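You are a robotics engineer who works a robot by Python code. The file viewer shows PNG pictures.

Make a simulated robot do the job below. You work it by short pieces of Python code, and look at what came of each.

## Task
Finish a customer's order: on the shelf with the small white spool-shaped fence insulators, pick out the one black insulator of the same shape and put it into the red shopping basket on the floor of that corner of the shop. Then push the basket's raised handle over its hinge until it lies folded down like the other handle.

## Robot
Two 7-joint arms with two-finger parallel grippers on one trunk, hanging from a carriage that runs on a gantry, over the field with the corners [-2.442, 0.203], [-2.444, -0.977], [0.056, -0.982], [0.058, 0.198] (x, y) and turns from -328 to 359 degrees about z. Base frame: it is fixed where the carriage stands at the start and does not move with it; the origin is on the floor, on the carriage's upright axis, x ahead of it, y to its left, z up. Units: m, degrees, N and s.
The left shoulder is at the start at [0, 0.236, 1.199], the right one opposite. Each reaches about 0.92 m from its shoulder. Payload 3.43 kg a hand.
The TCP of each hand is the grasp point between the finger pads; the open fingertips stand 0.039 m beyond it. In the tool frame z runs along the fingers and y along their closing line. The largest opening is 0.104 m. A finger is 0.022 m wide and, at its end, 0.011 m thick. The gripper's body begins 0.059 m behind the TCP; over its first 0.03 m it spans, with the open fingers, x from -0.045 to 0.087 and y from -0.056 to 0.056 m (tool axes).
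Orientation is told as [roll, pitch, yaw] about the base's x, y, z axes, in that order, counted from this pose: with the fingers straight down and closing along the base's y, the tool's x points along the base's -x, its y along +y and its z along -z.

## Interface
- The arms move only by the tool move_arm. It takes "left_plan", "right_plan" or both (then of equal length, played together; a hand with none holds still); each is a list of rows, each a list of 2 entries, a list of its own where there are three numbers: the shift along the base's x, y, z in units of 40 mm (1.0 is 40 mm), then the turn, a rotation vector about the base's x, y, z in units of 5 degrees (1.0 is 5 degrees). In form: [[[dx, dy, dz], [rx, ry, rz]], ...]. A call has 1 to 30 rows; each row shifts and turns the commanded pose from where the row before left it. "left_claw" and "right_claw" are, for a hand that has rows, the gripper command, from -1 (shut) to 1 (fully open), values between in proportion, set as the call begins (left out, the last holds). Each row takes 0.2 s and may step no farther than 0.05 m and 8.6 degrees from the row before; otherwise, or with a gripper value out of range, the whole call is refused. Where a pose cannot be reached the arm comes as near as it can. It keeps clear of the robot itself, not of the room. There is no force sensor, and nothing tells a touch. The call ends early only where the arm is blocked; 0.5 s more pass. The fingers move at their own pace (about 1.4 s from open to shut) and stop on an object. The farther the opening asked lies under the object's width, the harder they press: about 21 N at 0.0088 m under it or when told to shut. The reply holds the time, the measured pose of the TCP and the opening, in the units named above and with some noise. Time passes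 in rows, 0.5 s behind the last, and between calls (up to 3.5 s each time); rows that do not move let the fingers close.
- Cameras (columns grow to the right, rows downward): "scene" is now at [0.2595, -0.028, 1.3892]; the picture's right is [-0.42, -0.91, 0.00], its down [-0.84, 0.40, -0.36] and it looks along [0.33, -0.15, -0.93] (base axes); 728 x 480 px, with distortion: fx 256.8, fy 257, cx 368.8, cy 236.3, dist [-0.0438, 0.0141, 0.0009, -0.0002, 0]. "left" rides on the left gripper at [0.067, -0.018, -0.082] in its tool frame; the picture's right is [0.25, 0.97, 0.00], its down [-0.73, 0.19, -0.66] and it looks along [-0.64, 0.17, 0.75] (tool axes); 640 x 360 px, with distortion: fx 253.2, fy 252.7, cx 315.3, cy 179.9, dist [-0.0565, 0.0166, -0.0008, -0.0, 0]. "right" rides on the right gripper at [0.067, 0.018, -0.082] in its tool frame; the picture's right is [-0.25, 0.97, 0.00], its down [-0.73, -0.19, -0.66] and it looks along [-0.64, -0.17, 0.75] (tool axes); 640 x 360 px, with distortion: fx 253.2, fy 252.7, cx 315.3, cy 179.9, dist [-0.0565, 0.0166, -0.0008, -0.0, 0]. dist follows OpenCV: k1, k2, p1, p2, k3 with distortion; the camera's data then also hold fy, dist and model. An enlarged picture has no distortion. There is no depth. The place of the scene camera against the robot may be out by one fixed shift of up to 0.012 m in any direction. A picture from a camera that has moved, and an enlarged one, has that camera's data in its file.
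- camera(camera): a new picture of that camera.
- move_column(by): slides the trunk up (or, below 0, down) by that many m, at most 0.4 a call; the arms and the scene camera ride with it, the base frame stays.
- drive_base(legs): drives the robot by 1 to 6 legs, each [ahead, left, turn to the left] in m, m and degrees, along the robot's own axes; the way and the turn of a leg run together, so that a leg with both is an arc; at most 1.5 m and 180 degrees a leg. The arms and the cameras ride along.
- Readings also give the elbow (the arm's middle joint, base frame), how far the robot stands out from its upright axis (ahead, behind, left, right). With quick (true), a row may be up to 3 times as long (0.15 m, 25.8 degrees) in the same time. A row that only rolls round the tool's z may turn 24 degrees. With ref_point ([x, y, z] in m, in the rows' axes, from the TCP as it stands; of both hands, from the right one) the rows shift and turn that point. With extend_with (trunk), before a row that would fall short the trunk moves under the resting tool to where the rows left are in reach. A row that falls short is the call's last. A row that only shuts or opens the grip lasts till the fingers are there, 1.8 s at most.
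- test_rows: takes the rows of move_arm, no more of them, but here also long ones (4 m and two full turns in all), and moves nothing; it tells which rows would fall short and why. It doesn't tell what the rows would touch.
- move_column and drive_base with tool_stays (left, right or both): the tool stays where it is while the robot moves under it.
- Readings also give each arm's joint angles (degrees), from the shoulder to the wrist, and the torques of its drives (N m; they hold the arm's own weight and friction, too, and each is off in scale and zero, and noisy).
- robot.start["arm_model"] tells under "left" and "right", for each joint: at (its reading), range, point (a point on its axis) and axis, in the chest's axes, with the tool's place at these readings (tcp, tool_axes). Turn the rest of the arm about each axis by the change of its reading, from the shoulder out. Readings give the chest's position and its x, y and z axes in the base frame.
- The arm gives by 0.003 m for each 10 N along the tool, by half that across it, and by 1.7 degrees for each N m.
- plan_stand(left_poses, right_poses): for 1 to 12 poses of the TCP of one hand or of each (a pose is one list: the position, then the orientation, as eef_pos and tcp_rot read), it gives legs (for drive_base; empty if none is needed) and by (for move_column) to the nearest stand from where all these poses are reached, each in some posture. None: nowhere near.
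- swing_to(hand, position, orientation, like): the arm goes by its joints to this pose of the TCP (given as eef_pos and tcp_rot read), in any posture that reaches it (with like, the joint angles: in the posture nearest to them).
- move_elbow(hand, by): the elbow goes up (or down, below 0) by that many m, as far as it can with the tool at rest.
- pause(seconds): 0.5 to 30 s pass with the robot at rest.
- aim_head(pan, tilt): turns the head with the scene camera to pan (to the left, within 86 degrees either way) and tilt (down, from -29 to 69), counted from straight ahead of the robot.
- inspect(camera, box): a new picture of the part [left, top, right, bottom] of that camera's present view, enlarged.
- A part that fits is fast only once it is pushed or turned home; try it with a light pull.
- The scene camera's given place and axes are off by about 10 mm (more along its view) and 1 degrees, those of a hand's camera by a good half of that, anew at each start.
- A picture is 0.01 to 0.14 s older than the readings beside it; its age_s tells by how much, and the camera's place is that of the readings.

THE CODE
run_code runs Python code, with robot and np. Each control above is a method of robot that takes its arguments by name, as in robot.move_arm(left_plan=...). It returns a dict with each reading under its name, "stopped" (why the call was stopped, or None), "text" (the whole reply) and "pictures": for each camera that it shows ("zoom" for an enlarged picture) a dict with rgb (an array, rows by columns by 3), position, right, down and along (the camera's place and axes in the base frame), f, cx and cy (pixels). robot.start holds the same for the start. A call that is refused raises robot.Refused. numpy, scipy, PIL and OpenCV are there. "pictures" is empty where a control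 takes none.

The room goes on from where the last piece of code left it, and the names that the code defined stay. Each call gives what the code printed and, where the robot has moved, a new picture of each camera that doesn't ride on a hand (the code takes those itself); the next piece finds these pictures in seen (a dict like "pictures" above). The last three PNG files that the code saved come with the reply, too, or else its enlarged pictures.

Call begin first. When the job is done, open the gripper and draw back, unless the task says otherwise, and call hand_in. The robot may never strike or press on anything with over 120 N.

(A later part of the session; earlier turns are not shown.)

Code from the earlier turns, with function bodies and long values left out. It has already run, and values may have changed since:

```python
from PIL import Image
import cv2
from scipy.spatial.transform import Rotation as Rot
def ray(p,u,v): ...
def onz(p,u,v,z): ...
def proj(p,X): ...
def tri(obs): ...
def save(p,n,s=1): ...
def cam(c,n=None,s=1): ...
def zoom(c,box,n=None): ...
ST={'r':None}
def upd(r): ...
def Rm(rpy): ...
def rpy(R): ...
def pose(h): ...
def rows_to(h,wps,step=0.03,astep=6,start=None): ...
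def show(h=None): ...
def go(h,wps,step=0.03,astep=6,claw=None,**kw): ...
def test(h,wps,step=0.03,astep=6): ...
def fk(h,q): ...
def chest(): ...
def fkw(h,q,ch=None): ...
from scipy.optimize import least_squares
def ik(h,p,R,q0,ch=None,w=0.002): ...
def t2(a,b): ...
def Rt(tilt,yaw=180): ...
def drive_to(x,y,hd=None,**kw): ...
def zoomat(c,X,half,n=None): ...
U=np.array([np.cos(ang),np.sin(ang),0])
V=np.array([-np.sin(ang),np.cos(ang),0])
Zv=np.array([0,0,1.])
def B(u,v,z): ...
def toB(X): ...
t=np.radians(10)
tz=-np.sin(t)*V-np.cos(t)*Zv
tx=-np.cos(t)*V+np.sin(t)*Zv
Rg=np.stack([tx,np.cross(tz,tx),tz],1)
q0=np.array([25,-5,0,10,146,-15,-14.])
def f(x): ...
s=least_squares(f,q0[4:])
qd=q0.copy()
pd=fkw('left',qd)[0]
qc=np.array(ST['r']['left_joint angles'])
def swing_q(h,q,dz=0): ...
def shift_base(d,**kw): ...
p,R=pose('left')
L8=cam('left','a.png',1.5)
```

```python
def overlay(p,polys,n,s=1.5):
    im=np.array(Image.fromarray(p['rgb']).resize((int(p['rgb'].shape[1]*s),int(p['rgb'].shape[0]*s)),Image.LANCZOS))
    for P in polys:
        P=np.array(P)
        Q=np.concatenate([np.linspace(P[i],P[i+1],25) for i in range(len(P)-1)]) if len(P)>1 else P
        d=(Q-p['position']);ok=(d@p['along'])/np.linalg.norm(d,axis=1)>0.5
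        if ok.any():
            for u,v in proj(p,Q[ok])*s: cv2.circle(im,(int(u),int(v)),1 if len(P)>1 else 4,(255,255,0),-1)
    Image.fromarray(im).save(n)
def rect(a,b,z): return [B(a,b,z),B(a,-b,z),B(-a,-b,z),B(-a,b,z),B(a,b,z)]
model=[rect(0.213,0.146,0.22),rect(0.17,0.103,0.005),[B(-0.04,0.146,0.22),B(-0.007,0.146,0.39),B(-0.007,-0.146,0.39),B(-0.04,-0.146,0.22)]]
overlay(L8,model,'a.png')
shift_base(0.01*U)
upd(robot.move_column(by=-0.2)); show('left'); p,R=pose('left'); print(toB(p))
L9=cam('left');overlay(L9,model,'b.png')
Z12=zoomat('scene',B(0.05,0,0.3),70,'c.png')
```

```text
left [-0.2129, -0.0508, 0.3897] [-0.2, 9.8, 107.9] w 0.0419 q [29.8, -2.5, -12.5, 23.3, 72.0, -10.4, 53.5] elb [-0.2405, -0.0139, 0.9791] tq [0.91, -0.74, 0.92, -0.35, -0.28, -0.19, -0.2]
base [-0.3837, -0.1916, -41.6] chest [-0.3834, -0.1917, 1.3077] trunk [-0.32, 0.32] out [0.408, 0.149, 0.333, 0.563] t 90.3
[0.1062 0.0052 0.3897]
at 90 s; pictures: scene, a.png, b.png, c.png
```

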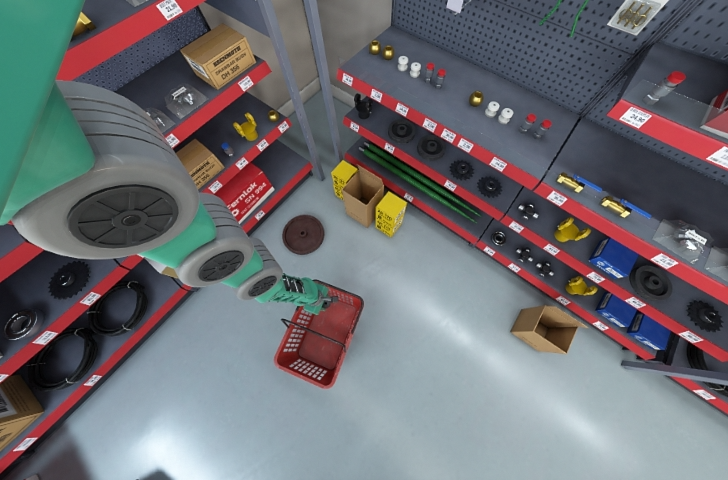

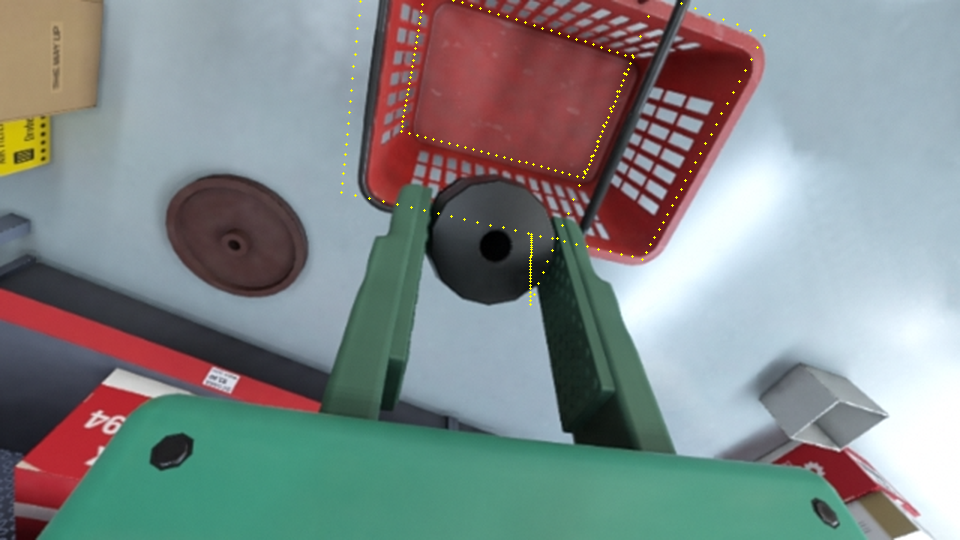

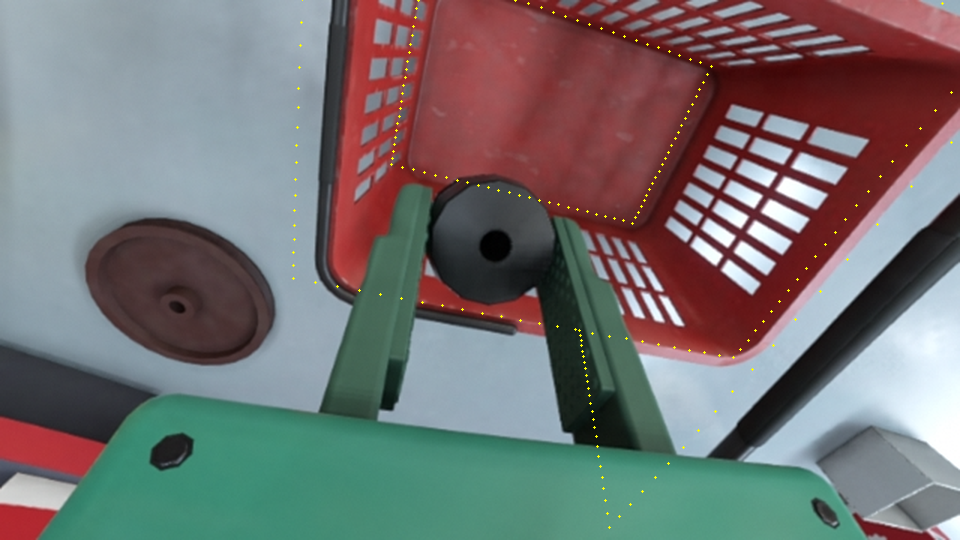

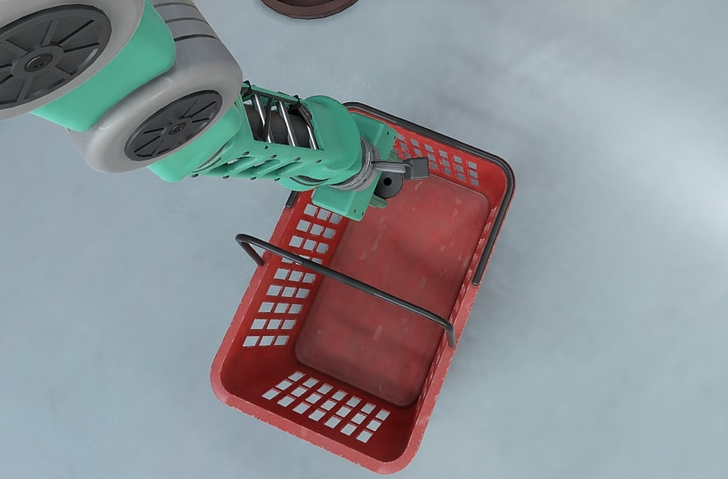

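```python
def plane(p,a,b,s=1.5):
    o,d1=ray(p,a[0]/s,a[1]/s);_,d2=ray(p,b[0]/s,b[1]/s);n=np.cross(d1,d2);return o,n/np.linalg.norm(n)
def hit(p,a,pl,s=1.5):
    o,d=ray(p,a[0]/s,a[1]/s);return o+d*((pl[0]-o)@pl[1])/(d@pl[1])
pl=plane(L8,(683,0),(585,228))
print('handle',[toB(hit(L9,a,pl)) for a in [(945,227),(748,432)]])
print('end rim',[toB(onz(L9,u/1.5,v/1.5,0.222)) for u,v in [(339,10),(324,250)]],[toB(onz(L8,u/1.5,v/1.5,0.222)) for u,v in [(383,5),(363,170)]])
print('flat hinge',toB(onz(L9,515/1.5,330/1.5,0.222)))
print('window corner',toB(tri([(L8,713/1.5,101/1.5),(L9,868/1.5,139/1.5)])[0]), toB(tri([(L8,654/1.5,215/1.5),(L9,752/1.5,294/1.5)])[0]))
print('floor corner',toB(tri([(L8,413/1.5,137/1.5),(L9,407/1.5,168/1.5)])[0]),toB(tri([(L8,641/1.5,66/1.5),(L9,716/1.5,77/1.5)])[0]))
```

```text
handle [array([-0.025 , -0.0412,  0.3922]), array([-0.0252,  0.0543,  0.3933])]
end rim [array([ 0.1918, -0.048 ,  0.222 ]), array([0.1897, 0.1125, 0.222 ])] [array([ 0.1906, -0.0635,  0.222 ]), array([0.1898, 0.1106, 0.222 ])]
flat hinge [0.0197 0.1565 0.222 ]
window corner [-0.2133 -0.0718  0.1911] [-0.2156  0.0867  0.1892]
floor corner [ 0.1526  0.1209 -0.0531] [-0.2034 -0.0982 -0.0286]
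at 90 s; pictures: none, as the robot has not moved
```

```python
p,R=pose('left'); shift_base(B(0.087,0.005,0)-p)
p,R=pose('left'); print(toB(p))
if abs(toB(p)[0]-0.087)<0.008:
    upd(robot.move_column(by=-0.17)); show('left'); p,R=pose('left'); print(toB(p),[toB(x).round(3).tolist() for x in fkw('left',ST['r']['left_joint angles'])[2]])
L10=cam('left','a.png',1.5)
Z13=zoomat('scene',B(0.05,0,0.25),75,'c.png')
```

```text
[0.0869 0.0046 0.3899]
left [-0.229, -0.0575, 0.221] [-0.1, 9.7, 108.0] w 0.0419 q [25.7, -1.7, -12.8, 22.3, 77.0, -9.6, 52.2] elb [-0.2515, -0.0222, 0.8114] tq [-0.43, -1.06, 0.65, -0.41, -0.15, -0.17, -0.2]
base [-0.3993, -0.1956, -41.9] chest [-0.4037, -0.1991, 1.1383] trunk [-0.15, 0.49] out [0.409, 0.148, 0.331, 0.563] t 94.4
[0.0888 0.0037 0.221 ] [[0.082, 0.043, 1.241], [0.082, 0.042, 1.138], [0.078, 0.045, 0.977], [0.075, 0.047, 0.811], [0.057, 0.059, 0.686], [0.086, 0.04, 0.433], [0.087, 0.028, 0.364]]
at 94 s; pictures: scene, a.png, c.png
```

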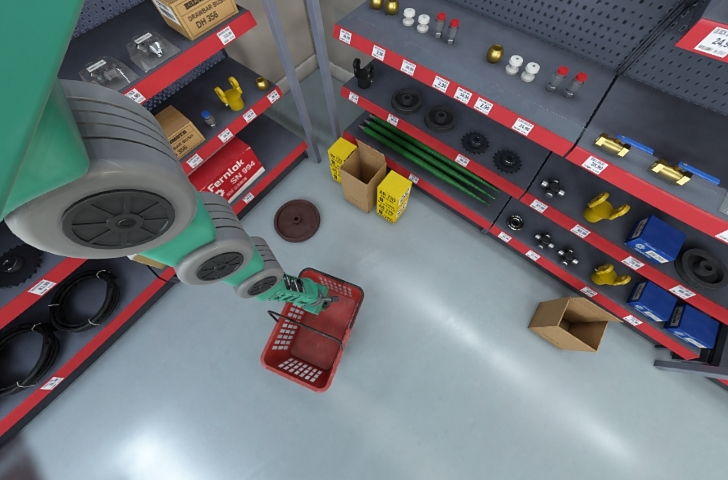

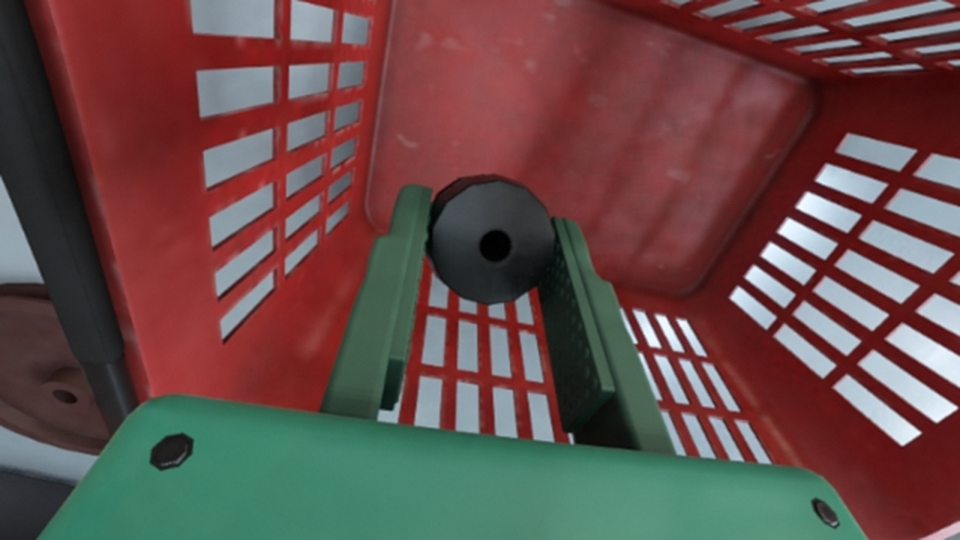

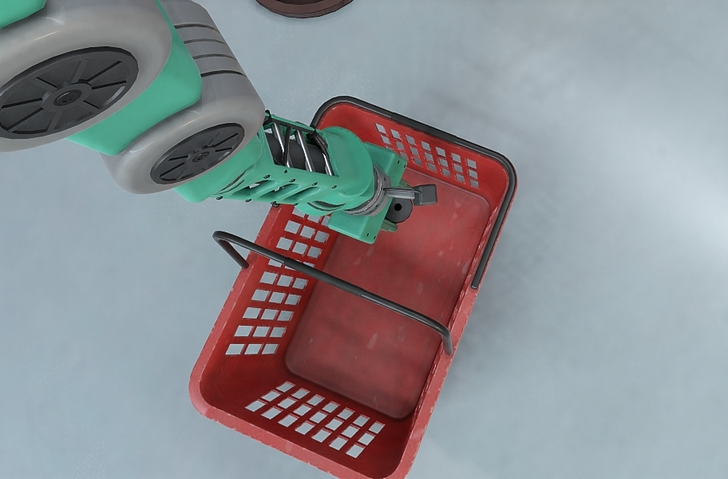

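```python
upd(robot.move_column(by=-0.10)); show('left'); p,R=pose('left'); print(toB(p))
L11=cam('left','a.png',1.5)
Z14=zoomat('scene',B(0.05,0,0.25),75,'c.png')
print(toB(tri([(L9,425/1.5,127/1.5),(L10,405/1.5,140/1.5)])[0]))
```

```text
left [-0.2306, -0.0588, 0.1203] [-0.4, 9.7, 108.0] w 0.0419 q [24.2, -2.2, -12.6, 22.8, 77.8, -9.4, 52.7] elb [-0.2574, -0.0209, 0.7087] tq [0.33, -0.74, 0.88, -0.49, -0.13, -0.14, -0.19]
base [-0.3993, -0.1956, -41.9] chest [-0.4014, -0.198, 1.0375] trunk [-0.05, 0.59] out [0.408, 0.149, 0.33, 0.563] t 96.2
[0.0869 0.0029 0.1203]
[ 0.1503  0.1165 -0.3457]
at 96 s; pictures: scene, a.png, c.png
```

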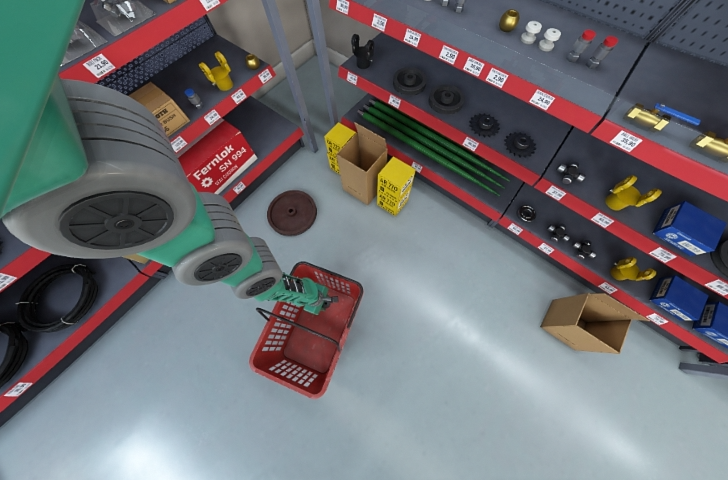

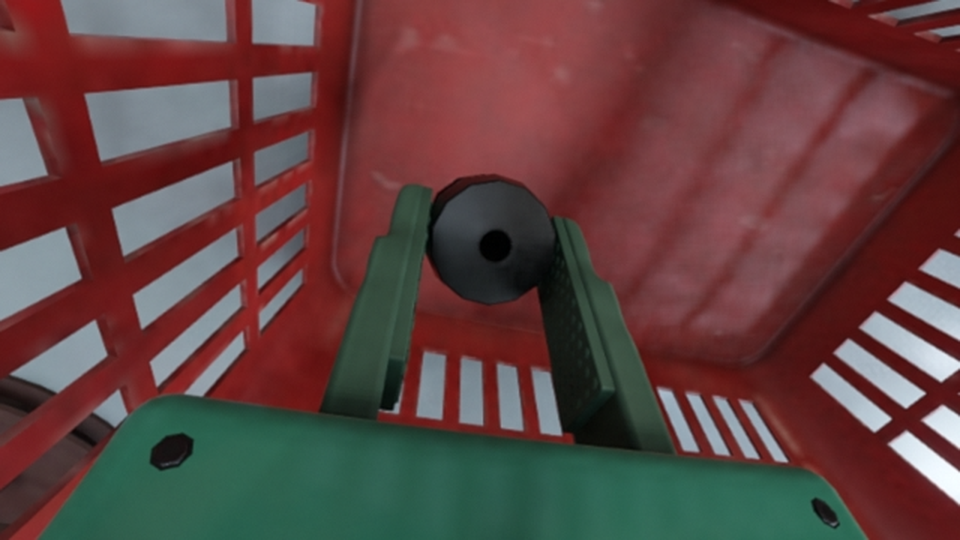

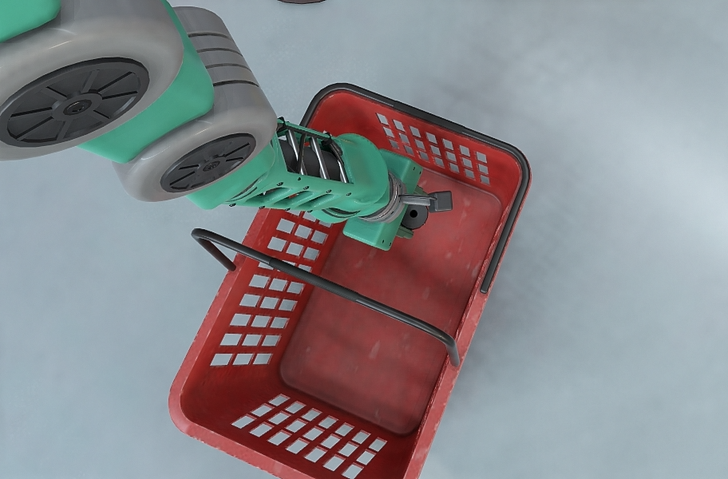

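```python
for a,b in [((405,140),(385,181)),((424,40),(408,38)),((530,65),(561,73)),((550,21),(594,6))]:
    X,e=tri([(L10,a[0]/1.5,a[1]/1.5),(L11,b[0]/1.5,b[1]/1.5)]);print(toB(X),np.round(e,4))
upd(robot.move_column(by=-0.03)); show('left')
L12=cam('left','a.png',1.5)
```

```text
[0.126  0.0269 0.0069] [0.0006 0.0006]
[ 0.126  -0.0441 -0.0005] [0.0001 0.0001]
[ 0.0444 -0.0482 -0.0155] [0.0002 0.0002]
[ 0.0426 -0.0793 -0.0016] [0.0008 0.0008]
left [-0.2306, -0.0572, 0.0896] [-0.1, 9.8, 107.8] w 0.0419 q [30.2, -3.0, -12.0, 23.4, 70.4, -10.6, 54.8] elb [-0.2611, -0.0195, 0.6783] tq [0.14, -1.36, 1.16, 0.05, -0.19, -0.15, -0.17]
base [-0.3993, -0.1956, -41.9] chest [-0.4034, -0.1989, 1.0065] trunk [-0.02, 0.62] out [0.409, 0.149, 0.333, 0.563] t 97.3
at 97 s; pictures: scene, a.png
```

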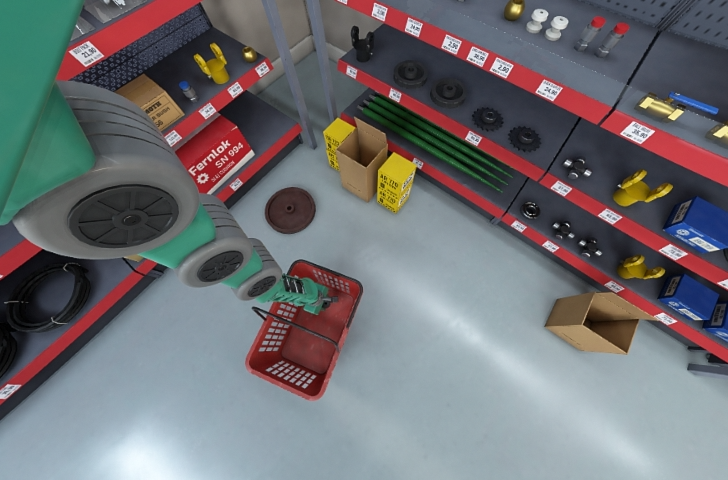

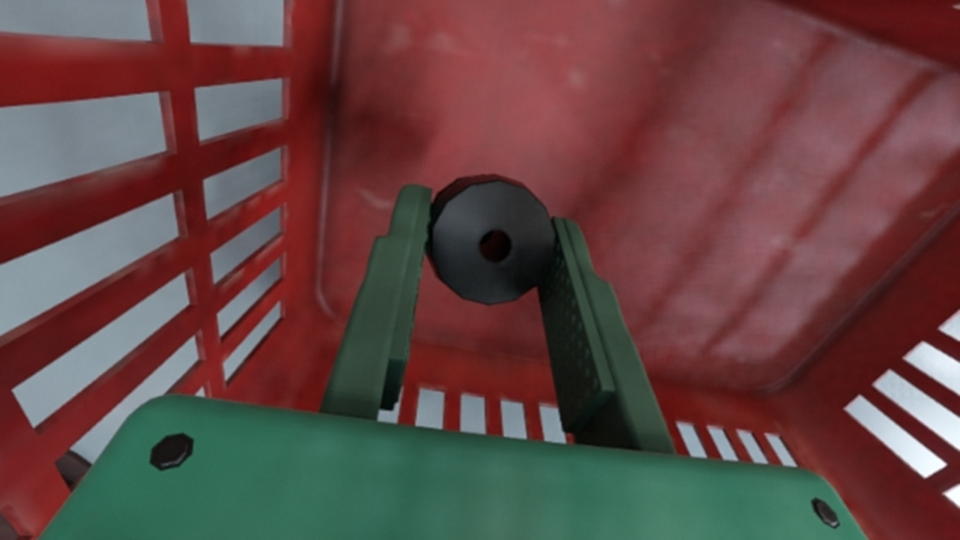

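```python
upd(robot.move_column(by=-0.02)); show('left')
cam('left','a.png',1.5)
upd(robot.move_arm(left_plan=[[[0,0,0],[0,0,0]]],left_claw=0.3)); upd(robot.pause(seconds=1.0)); show('left')
cam('left','b.png',1.5)
Z15=zoomat('scene',B(0.05,0,0.2),80,'c.png')
```

```text
left [-0.2305, -0.0576, 0.0706] [-0.1, 9.8, 107.8] w 0.0419 q [32.3, -2.5, -12.3, 22.9, 70.1, -10.8, 53.1] elb [-0.2593, -0.0206, 0.6609] tq [-0.14, -0.8, 0.88, -0.4, -0.18, -0.05, -0.18]
base [-0.3993, -0.1956, -41.9] chest [-0.4035, -0.1988, 0.9865] trunk [0.0, 0.64] out [0.409, 0.148, 0.334, 0.563] t 98.3
left [-0.2304, -0.0576, 0.0706] [-0.1, 9.8, 107.8] w 0.0676 q [32.1, -2.4, -12.3, 22.9, 70.3, -10.8, 53.1] elb [-0.2593, -0.0206, 0.6609] tq [-0.05, -1.19, 1.2, 0.15, -0.2, -0.14, -0.17]
base [-0.3993, -0.1956, -41.9] chest [-0.4035, -0.1987, 0.9865] trunk [0.0, 0.64] out [0.409, 0.148, 0.334, 0.563] t 100.1
at 100 s; pictures: scene, a.png, b.png, c.png
```

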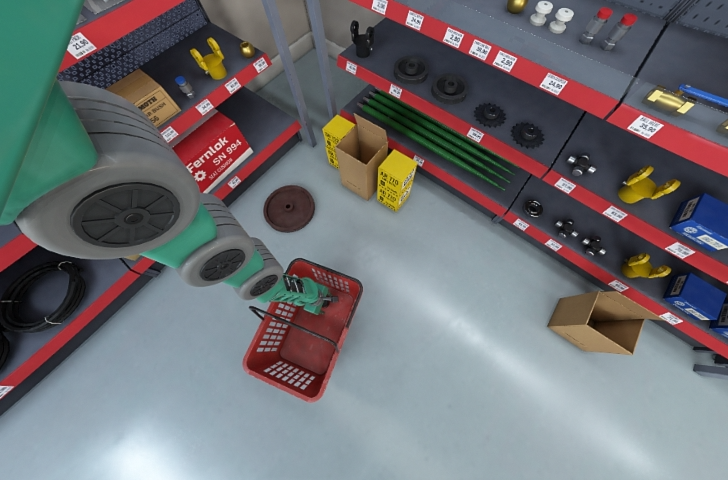

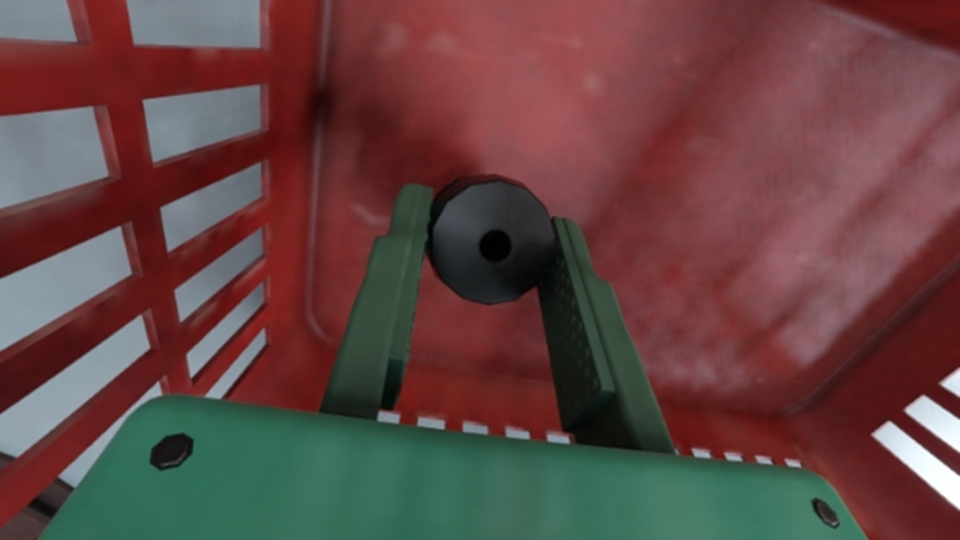

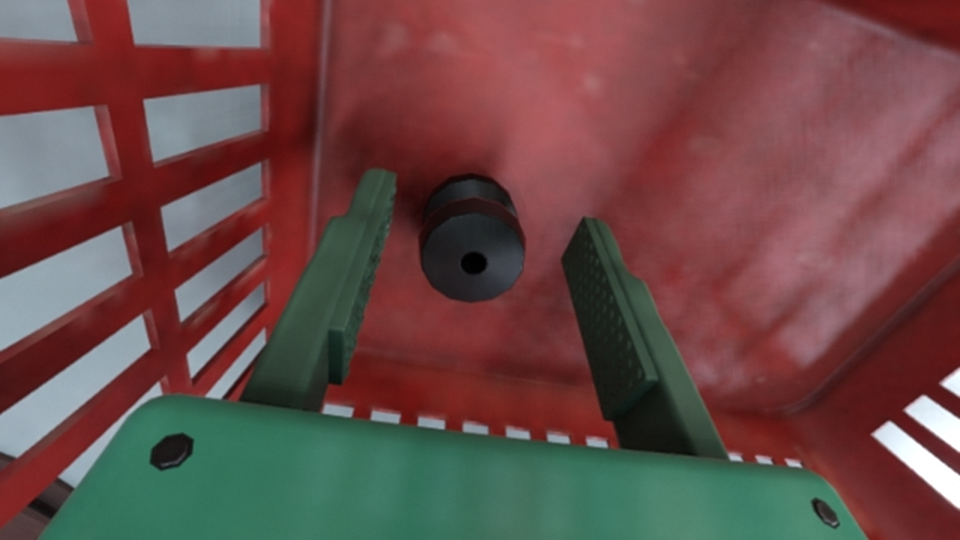

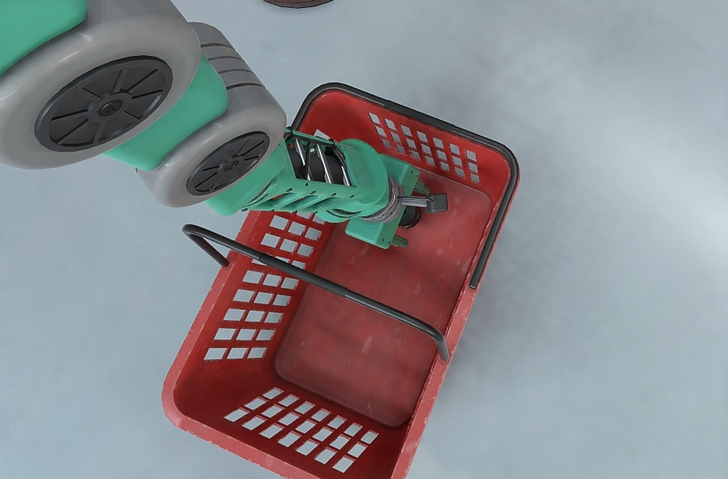

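```python
upd(robot.move_column(by=0.2)); L13=cam('left')
upd(robot.move_column(by=0.12)); L14=cam('left','a.png',1.5)
upd(robot.move_column(by=0.13)); L15=cam('left','b.png',1.5); show('left')
HU,HZ,HL=-0.053,0.222,0.173
def push_pose(th,gap=0.0,over=0.018,tilt=None,hu=None,hz=None):
    # th: handle angle from upright toward -u (deg)
    a=np.radians(th); tl=np.radians(np.interp(th,[-10,10,90],[0,5,42]) if tilt is None else tilt)
    bar=B((HU if hu is None else hu)-HL*np.sin(a),0,(HZ if hz is None else hz)+HL*np.cos(a))
    tz=np.sin(tl)*U-np.cos(tl)*Zv; n=np.cos(tl)*U+np.sin(tl)*Zv
    tx=-V; R=np.stack([tx,np.cross(tz,tx),tz],1)
    return bar+n*(0.007+0.012+gap)-tz*(0.039-over),R
def sim(ch,q0):
    q=np.array(q0,float);out=[]
    for th in range(-10,91,10):
        p,R=push_pose(th);q,e=ik('left',p,R,q,ch);out.append(np.r_[q,e])
    return np.array(out)
def mkch(shu,shv,hd,z):
    C=Rot.from_euler('z',hd,degrees=True).as_matrix();return B(shu,shv,z)-C@[0,0.2359,0],C
for shu,shv,hd,z in [(-0.2,0.28,-42,1.0),(-0.25,-0.28,60,1.0),(-0.12,0.25,-90,1.0)]:
    for q0 in ([0,-20,40,60,150,60,0],[0,-20,40,60,150,60,150],[0,-20,40,60,20,-60,0],[0,-20,40,60,-150,-60,0]):
        ch=mkch(shu,shv,hd,z);o=sim(ch,q0)
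        print((shu,shv,hd),ch[0].round(2),'err',o[:,7].max().round(2),o[0,:7].round(0),o[5,:7].round(0),o[-1,:7].round(0))
```

```text
left [-0.2311, -0.0582, 0.5206] [-0.1, 9.7, 107.9] w 0.0676 q [30.6, -13.7, 9.4, 12.6, 70.1, -10.6, 54.7] elb [-0.2638, -0.023, 1.1112] tq [0.78, -1.92, 2.56, -0.2, -0.12, -0.09, -0.17]
base [-0.3993, -0.1956, -41.9] chest [-0.4028, -0.1998, 1.4305] trunk [-0.449, 0.191] out [0.408, 0.15, 0.333, 0.563] t 107.2
(-0.2, 0.28, -42) [-0.75 -0.06  1.  ] err 0.0 [  5. -39.  55.  64. 151.  96. -64.] [-35. -46.  49.  70. 134.  90. -17.] [-61.  -2.  19.  30. 117.  90.  23.]
(-0.2, 0.28, -42) [-0.75 -0.06  1.  ] err 38.6 [ 62. -16. -13. 124. 126. 161. 169.] [104. -61. -13. 135. 161. 105. 169.] [104. -53. -13. 116. 161.  91. 169.]
(-0.2, 0.28, -42) [-0.75 -0.06  1.  ] err 21.99 [  5. -51.  87.  34.  24. -83. 169.] [-11. -63.  92.  28.  11. -57. 169.] [-16. -18. -12.  88.  -2. -47. 169.]
(-0.2, 0.28, -42) [-0.75 -0.06  1.  ] err 23.04 [  17.  -46.   92.    5. -161.   48.  -82.] [  -5.  -63.   92.   13. -161.   25.  -58.] [ -61.   -1.   35.    5.  -14.  -82. -102.]
(-0.25, -0.28, 60) [-0.26 -0.55  1.  ] err 22.67 [   6.  -36.   63.   51.  152.   93. -167.] [  22.  -48.   44.   79.  161.   77. -169.] [  28.  -14.  -13.   92.  161.   65. -169.]
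(-0.25, -0.28, 60) [-0.26 -0.55  1.  ] err 12.92 [ 12.   2. -13. 103. 142. 119. 169.] [ 39. -13. -13. 110. 161. 103. 154.] [ 77.   3. -13.  75. 161. 123.  99.]
(-0.25, -0.28, 60) [-0.26 -0.55  1.  ] err 0.0 [  6. -33.  56.  57.  29. -96.  70.] [ 42. -46.  50.  69.  45. -86.  25.] [ 71.  -8.  22.  33.  65. -85. -20.]
(-0.25, -0.28, 60) [-0.26 -0.55  1.  ] err 20.01 [  11.  -45.   92.    5. -161.   42. -169.] [  21.  -63.   92.   18. -161.   32. -169.] [  25.  -36.   23.   64. -161.   33. -169.]
(-0.12, 0.25, -90) [-0.74  0.11  1.  ] err 0.0 [ 43. -52.  53.  77. 152.  94. -53.] [ -5. -47.  47.  73. 133.  97.  -3.] [-27.   7.  12.  26. 123.  95.  30.]
(-0.12, 0.25, -90) [-0.74  0.11  1.  ] err 0.0 [ 43. -58.  66.  68. 154.  90. -51.] [ -5. -52.  59.  64. 134.  94.  -1.] [-27.   7.  17.  20. 123.  93.  32.]
(-0.12, 0.25, -90) [-0.74  0.11  1.  ] err 0.79 [  41.  -17.  -12.  117.   33. -106. -169.] [  -5.  -16.  -15.  111.   16. -106. -122.] [-27.  21. -21.  48.   2. -99. -92.]
(-0.12, 0.25, -90) [-0.74  0.11  1.  ] err 27.7 [  57.  -63.   92.   21. -161.   47.  -75.] [  28.  -63.   92.   10. -161.   25.  -42.] [  26.  -55.   79.    5. -161.    6.  -39.]
at 107 s; pictures: scene, a.png, b.png
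```

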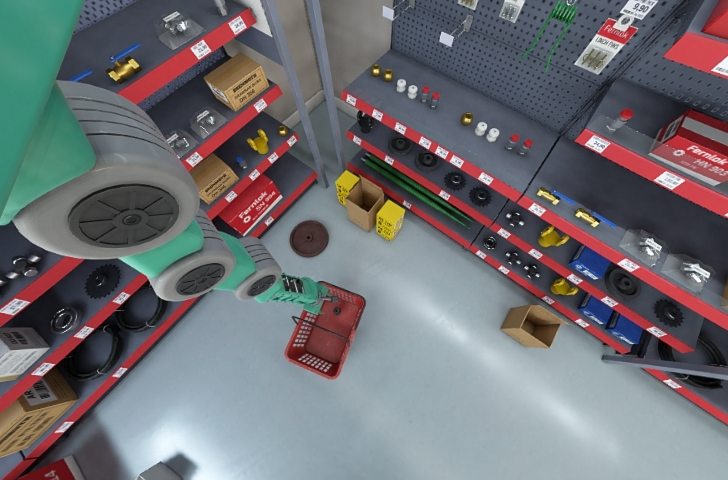

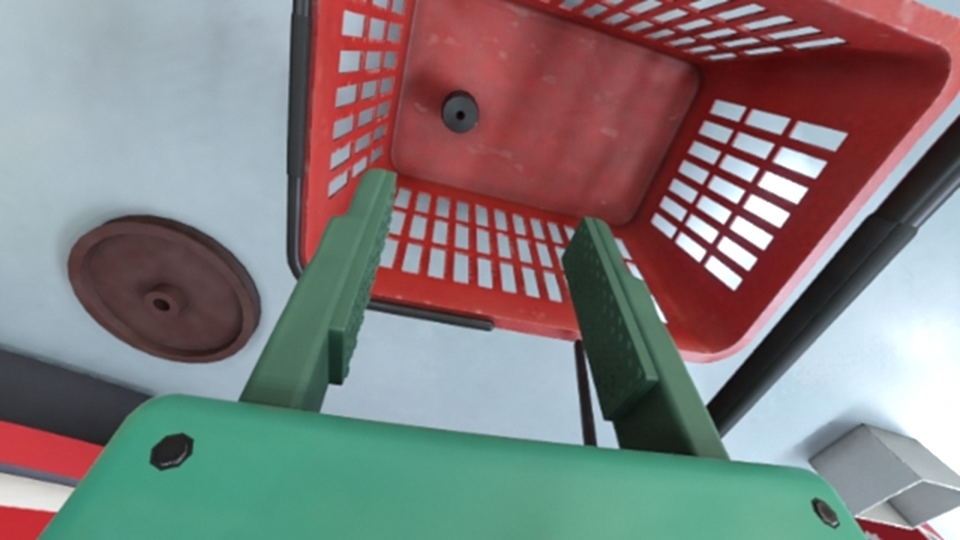

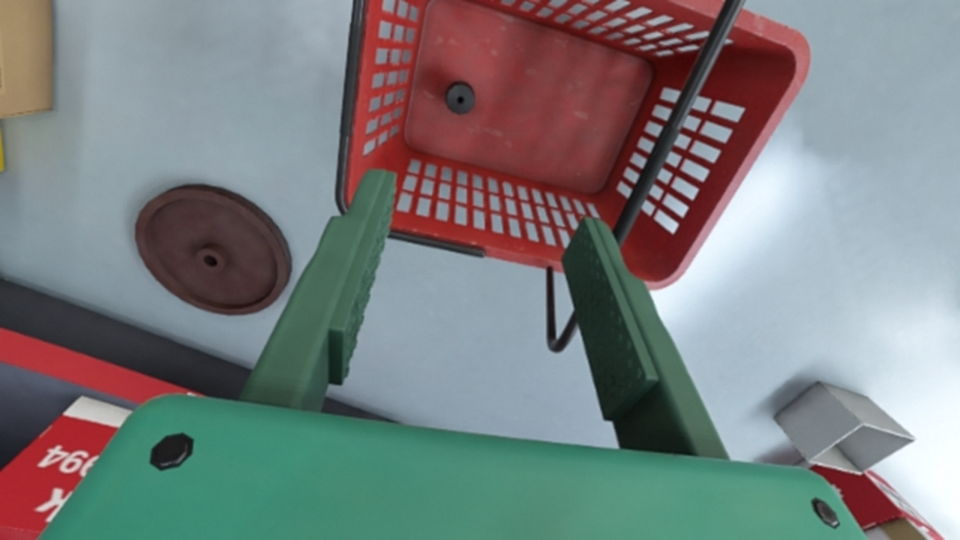

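```python
def t3(p,a,q,b):
    X,e=tri([(p,a[0]/1.5,a[1]/1.5),(q,b[0]/1.5,b[1]/1.5)]);return toB(X),np.round(e,4)
print('hinge',t3(L14,(578,341),L15,(549,268)),'flat',t3(L14,(493,325),L15,(484,253)))
pl=plane(L15,(734,0),(620,238));print('bar',[toB(hit(L14,a,pl)) for a in [(895,222),(720,415)]])
print('rim -u',[toB(onz(L15,u/1.5,v/1.5,0.215)) for u,v in [(807,72),(685,268)]])
drive_to(-0.75,-0.06); show()
upd(robot.move_arm(left_plan=[[[0,0,0],[0,0,0]]],left_claw=-1))
c,C=chest(); p0,R0_=push_pose(-10,gap=0.045)
qs,e=ik('left',p0+[0,0,c[2]-1.0],R0_,[5,-39,55,64,151,96,-64]);print(qs,e)
qc=np.array(ST['r']['left_joint angles'])
for a in np.linspace(0,1,6): print(toB(fkw('left',qc+(qs-qc)*a)[0]))
```

```text
hinge (array([-0.0595,  0.1534,  0.2276]), array([0.0004, 0.0004])) flat (array([0.0229, 0.1504, 0.2297]), array([0.0003, 0.0003]))
bar [array([-0.0266, -0.0382,  0.393 ]), array([-0.0295,  0.0504,  0.3905])]
rim -u [array([-0.2398, -0.1165,  0.215 ]), array([-0.2387,  0.1191,  0.215 ])]
left [-0.5778, 0.0727, 0.5194] [-0.1, 9.9, 107.9] w 0.0676 q [30.6, -13.9, 9.8, 12.6, 70.1, -10.6, 54.8] elb [-0.6057, 0.1092, 1.1061] tq [0.12, -1.55, 2.35, 0.41, -0.18, -0.11, -0.19]
right [-0.8167, -0.6736, 1.183] [0.1, 0.0, -41.6] w 0.1039 q [36.8, -28.7, 94.1, 52.2, 107.5, 162.1, 70.7] elb [-0.8862, -0.3297, 1.2538] tq [-0.86, 11.11, 18.89, 10.56, 0.05, 0.18, -0.03]
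base [-0.7497, -0.0695, -41.6] chest [-0.7494, -0.0685, 1.4298] trunk [-0.443, 0.197] out [0.408, 0.15, 0.333, 0.563] t 109.9
[ 11.6746 -33.5324  54.5759  59.3322 150.8036  96.3543 -71.6309] 0.00018447567778211087
[-0.2043  0.2343  0.5193]
[-0.0344  0.203   0.5578]
[0.0716 0.1833 0.6272]
[0.1107 0.1526 0.6942]
[0.0962 0.0905 0.7578]
[0.041  0.     0.8432]
at 111 s; pictures: scene
```

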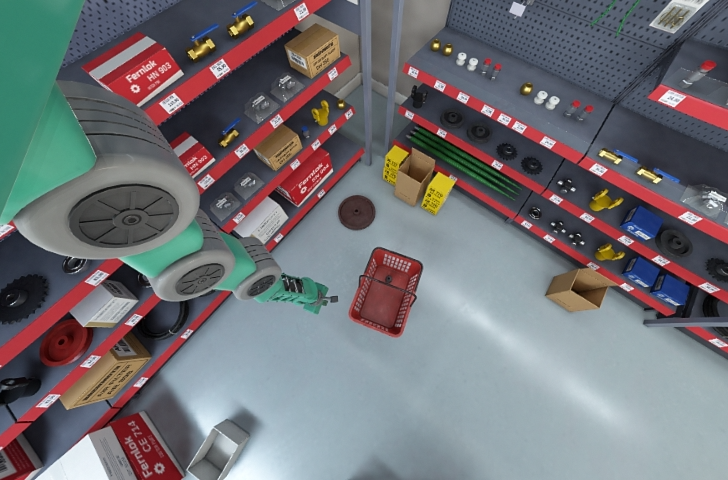

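```python
ok=swing_q('left',qc+(qs-qc)*0.5) and swing_q('left',qs)
if ok:
    upd(robot.move_column(by=-0.3)); show('left'); print(toB(pose('left')[0]))
    L16=cam('left','a.png',1.5)
    upd(robot.aim_head(pan=30,tilt=69))
```

```text
left [-0.2704, 0.1044, 0.6624] [-37.0, -6.2, 118.2] w 0.0 q [21.2, -23.3, 31.6, 35.8, 110.6, 42.6, -8.3] elb [-0.5951, 0.1104, 1.1285] tq [-0.34, 4.35, 8.55, 6.7, -0.62, 0.06, -0.12]
base [-0.7502, -0.0693, -41.6] chest [-0.7501, -0.0685, 1.4323] trunk [-0.443, 0.197] out [0.408, 0.15, 0.471, 0.563] t 113.2
left [-0.2748, -0.0769, 0.8465] [-0.2, -0.1, 107.7] w 0.0 q [11.4, -34.7, 56.1, 59.5, 150.2, 97.1, -71.7] elb [-0.5902, 0.1056, 1.1558] tq [0.74, 6.86, 12.56, 10.11, -0.14, 0.03, -0.2]
base [-0.7502, -0.0693, -41.6] chest [-0.7503, -0.0689, 1.4278] trunk [-0.443, 0.197] out [0.454, 0.171, 0.372, 0.563] t 115.1
left [-0.2736, -0.0752, 0.5454] [-0.1, -0.2, 107.7] w 0.0 q [11.5, -32.6, 52.0, 61.6, 150.2, 97.2, -71.8] elb [-0.5918, 0.106, 0.8551] tq [0.22, 7.12, 12.4, 10.23, -0.19, -0.1, -0.12]
base [-0.7501, -0.0693, -41.6] chest [-0.7485, -0.0695, 1.1325] trunk [-0.143, 0.497] out [0.454, 0.166, 0.373, 0.564] t 119.1
[0.041  0.0004 0.5454]
at 121 s; pictures: scene, a.png
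```

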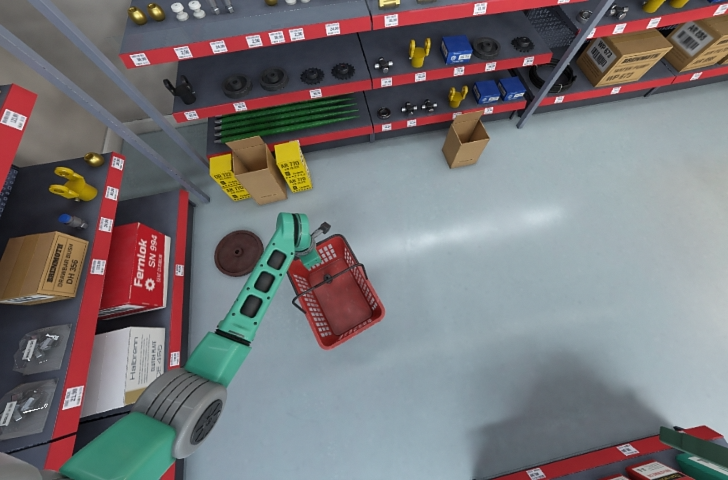

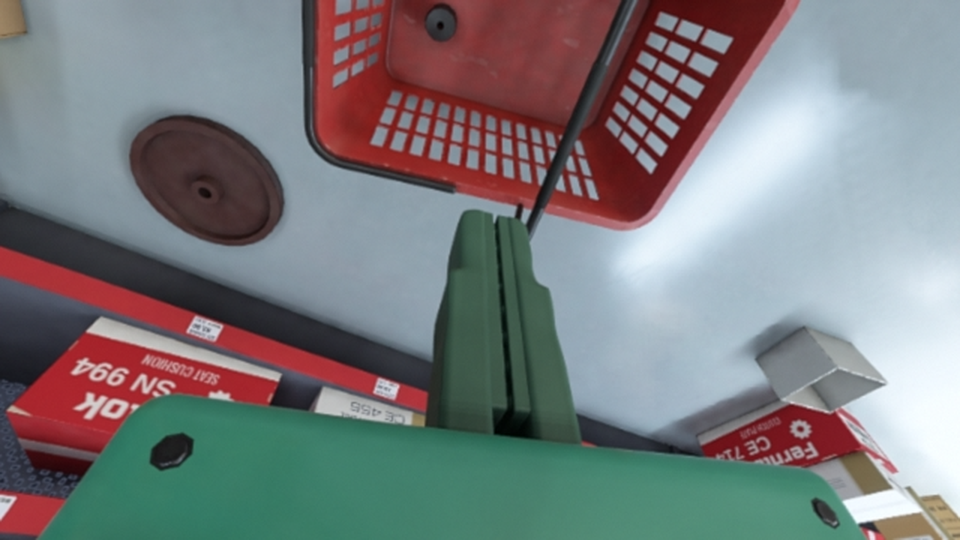

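```python
HU,HZ,HL=-0.054,0.223,0.172
upd(robot.move_column(by=-0.13)); show('left'); print(toB(pose('left')[0]))
L17=cam('left','a.png',1.5)
Zr=zoomat('scene',B(-0.03,0,0.28),85,'b.png')
test('left',[push_pose(th,over=0.015) for th in range(-10,91,10)])
```

```text
left [-0.2742, -0.0767, 0.4159] [-0.1, -0.2, 107.7] w 0.0 q [11.5, -32.4, 51.6, 61.9, 150.2, 97.3, -71.8] elb [-0.5924, 0.1078, 0.7232] tq [0.02, 7.11, 12.39, 9.87, -0.18, -0.1, -0.09]
base [-0.7501, -0.0693, -41.6] chest [-0.7502, -0.0693, 1.0028] trunk [-0.013, 0.627] out [0.454, 0.166, 0.373, 0.563] t 123.0
[ 0.0399 -0.0009  0.4159]
every row is in reach
at 123 s; pictures: scene, a.png, b.png
```

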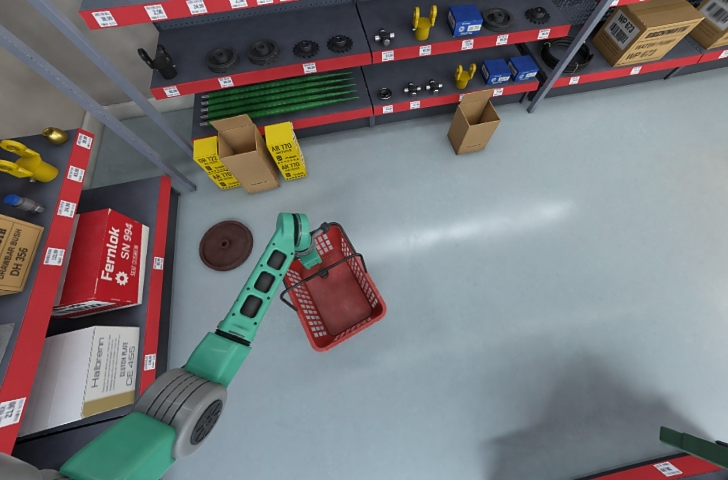

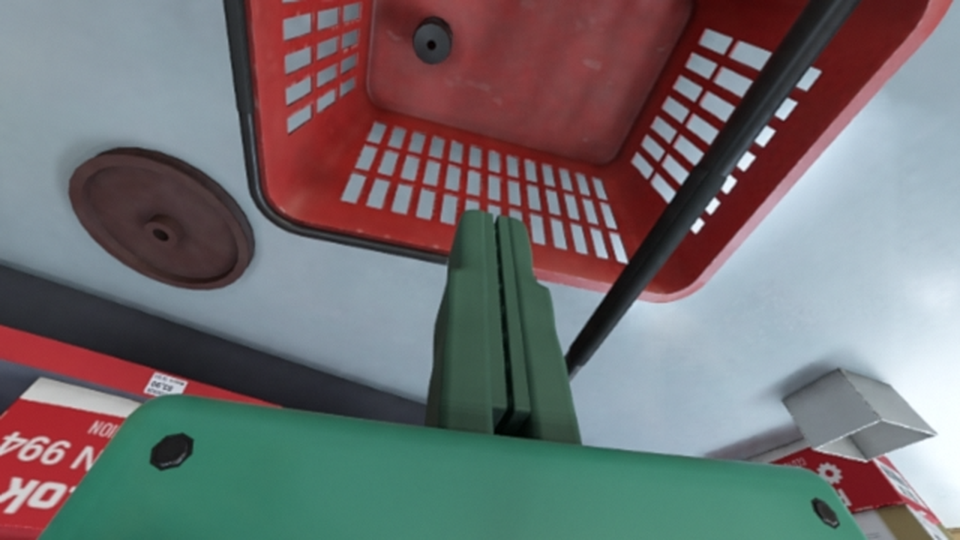

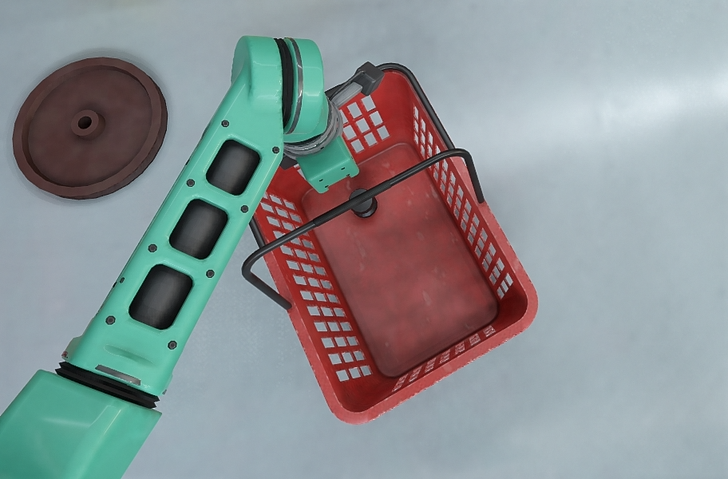

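```python
pl=plane(L16,(627,0),(531,225));print('bar',[toB(hit(L17,a,pl)) for a in [(825,10),(580,353)]])
go('left',[push_pose(th,over=0.016) for th in (-10,-5,0,5,10,15,20)],step=0.008,astep=2)
print(toB(pose('left')[0]))
L18=cam('left','a.png',1.5)
Zs=zoomat('scene',B(-0.03,0,0.28),85,'b.png')
```

```text
bar [array([-0.0224, -0.0796,  0.3961]), array([-0.0228,  0.0524,  0.3959])]
left [-0.4062, -0.1166, 0.4093] [-9.4, 0.3, 107.5] w 0.0 q [-15.1, -48.4, 49.1, 77.7, 144.1, 90.1, -40.3] elb [-0.6394, 0.1775, 0.7309] tq [0.73, 2.91, 10.56, 10.03, -0.3, -0.12, -0.19]
base [-0.7501, -0.0693, -41.6] chest [-0.7502, -0.0693, 1.0028] trunk [-0.013, 0.627] out [0.408, 0.201, 0.337, 0.563] t 127.2
[-0.098   0.0012  0.4093]
at 127 s; pictures: scene, a.png, b.png
```

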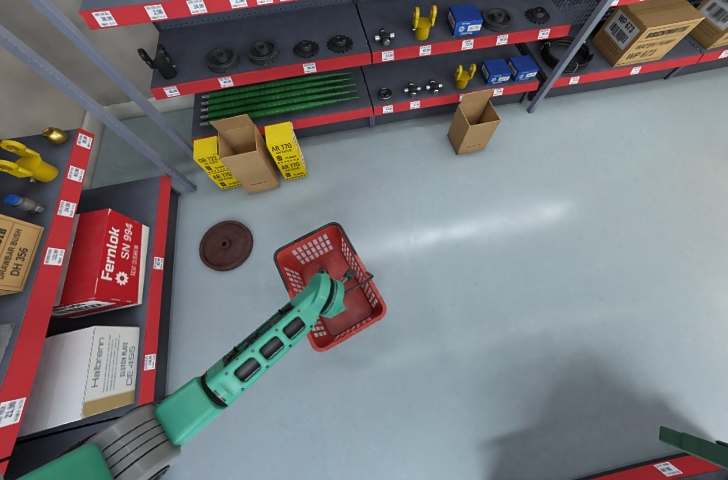

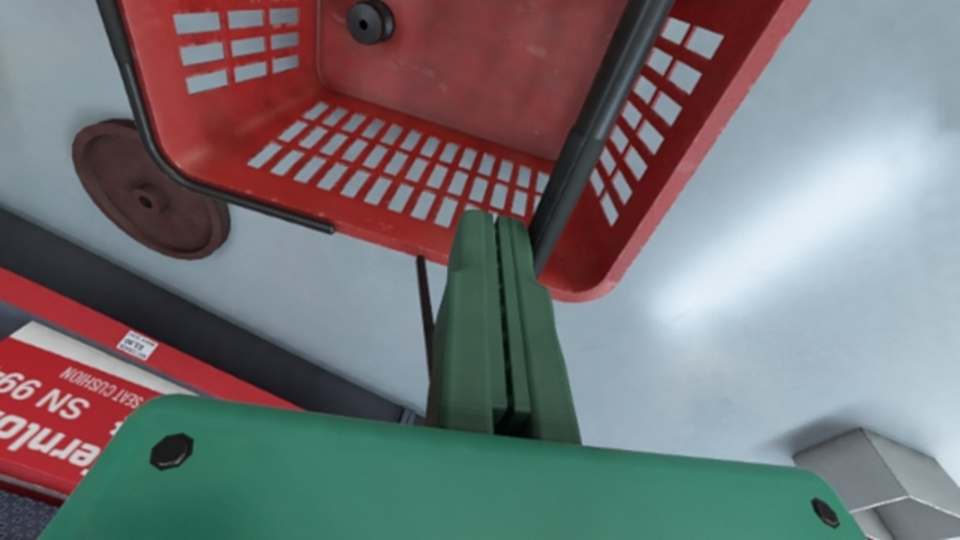

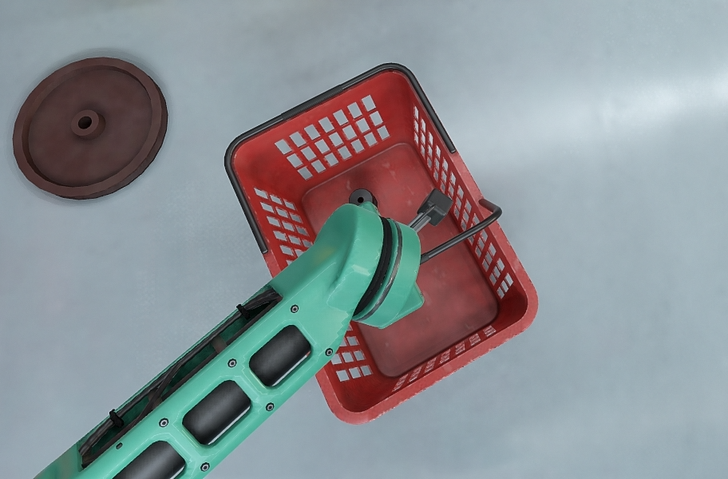

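```python
go('left',[push_pose(th,over=0.016) for th in range(25,61,5)],step=0.008,astep=2)
print(toB(pose('left')[0]))
L19=cam('left','a.png',1.5)
Zt=zoomat('scene',B(-0.03,0,0.28),85,'b.png')
```

```text
left [-0.5005, -0.1487, 0.3405] [-28.1, 0.0, 108.0] w 0.0 q [-49.0, -35.0, 38.9, 62.9, 125.1, 93.0, -0.8] elb [-0.5954, 0.152, 0.7124] tq [0.61, 3.82, 9.99, 9.14, -0.54, -0.12, -0.14]
base [-0.7502, -0.0693, -41.6] chest [-0.7502, -0.0691, 1.0028] trunk [-0.013, 0.627] out [0.408, 0.15, 0.395, 0.563] t 130.8
[-0.1976 -0.0007  0.3405]
at 131 s; pictures: scene, a.png, b.png
```

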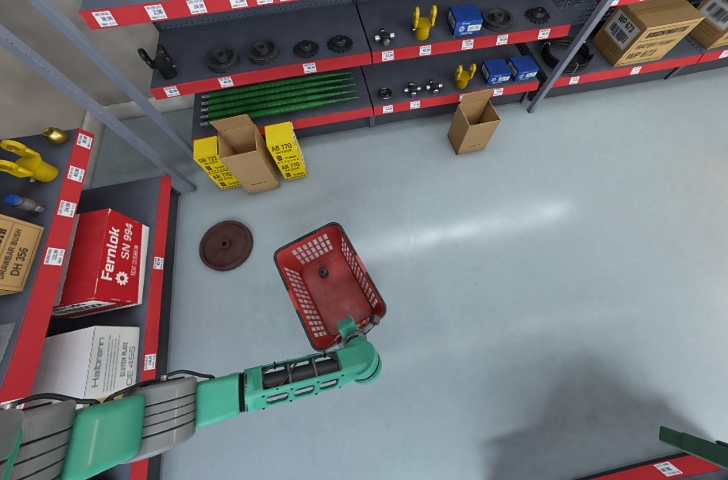

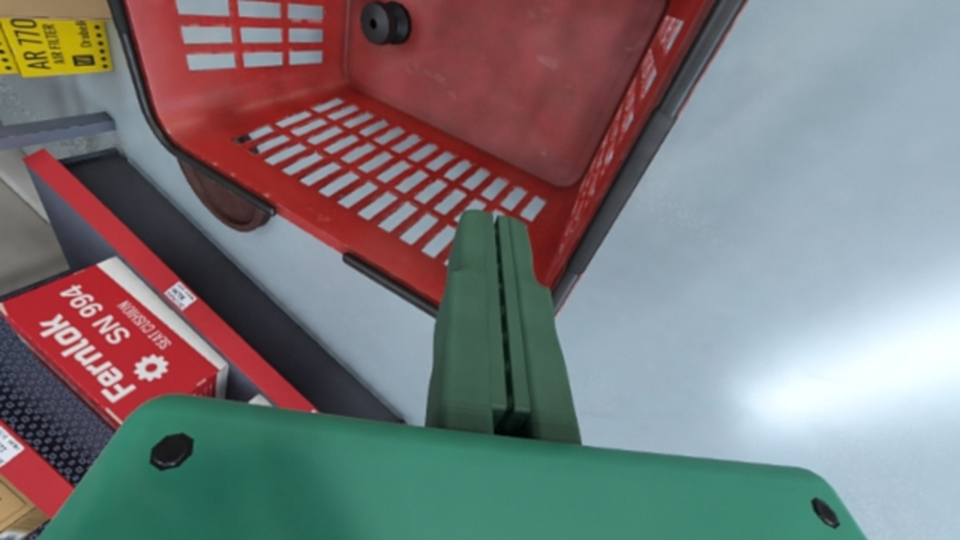

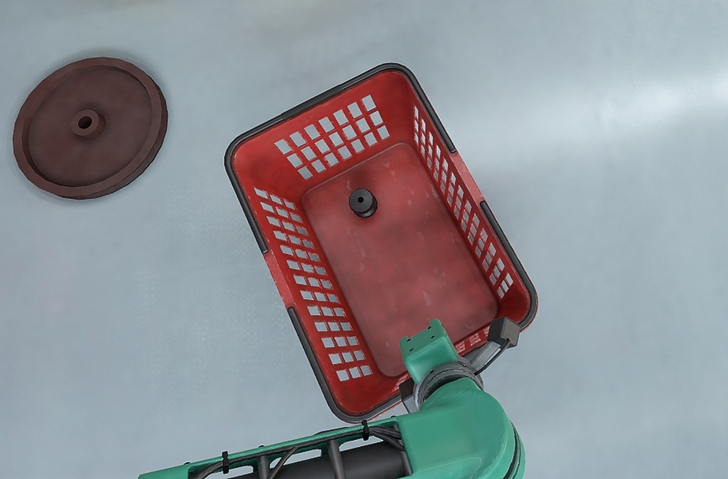

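```python
p,R=pose('left')
go('left',[(p+[0,0,0.08],None)],step=0.02)
upd(robot.move_column(by=0.25))
upd(robot.move_arm(left_plan=[[[0,0,0],[0,0,0]]],left_claw=1))
Zu=zoomat('scene',B(-0.01,0,0.2),65,'a.png')
drive_to(-0.45,-0.85); show()
upd(robot.aim_head(pan=86,tilt=55))
Zw=zoomat('scene',B(-0.01,0,0.15),60,'b.png')
```

```text
left [-0.5012, -0.1484, 0.419] [-27.9, 0.1, 108.0] w 0.0 q [-48.9, -45.8, 47.9, 74.8, 120.5, 105.0, -10.9] elb [-0.5924, 0.1777, 0.7306] tq [-0.05, 3.12, 10.62, 9.55, -0.72, -0.06, -0.18]
base [-0.7501, -0.0693, -41.6] chest [-0.7502, -0.0691, 1.0028] trunk [-0.013, 0.627] out [0.408, 0.164, 0.413, 0.563] t 132.2
left [-0.2075, -0.9276, 0.6698] [-28.0, 0.0, 107.6] w 0.1036 q [-49.0, -48.6, 53.1, 72.0, 120.6, 104.6, -10.4] elb [-0.2955, -0.6024, 0.9821] tq [-0.18, 2.34, 10.69, 10.35, -0.65, -0.19, -0.12]
right [-0.527, -1.4501, 1.0021] [0.0, 0.1, -42.0] w 0.1039 q [36.8, -28.7, 94.8, 51.6, 107.2, 162.4, 70.5] elb [-0.5962, -1.107, 1.0725] tq [-0.58, 10.64, 18.2, 11.0, 0.15, 0.17, -0.03]
base [-0.4592, -0.8475, -41.8] chest [-0.4557, -0.8483, 1.2482] trunk [-0.261, 0.379] out [0.408, 0.167, 0.417, 0.563] t 141.9
at 144 s; pictures: scene, a.png, b.png
```

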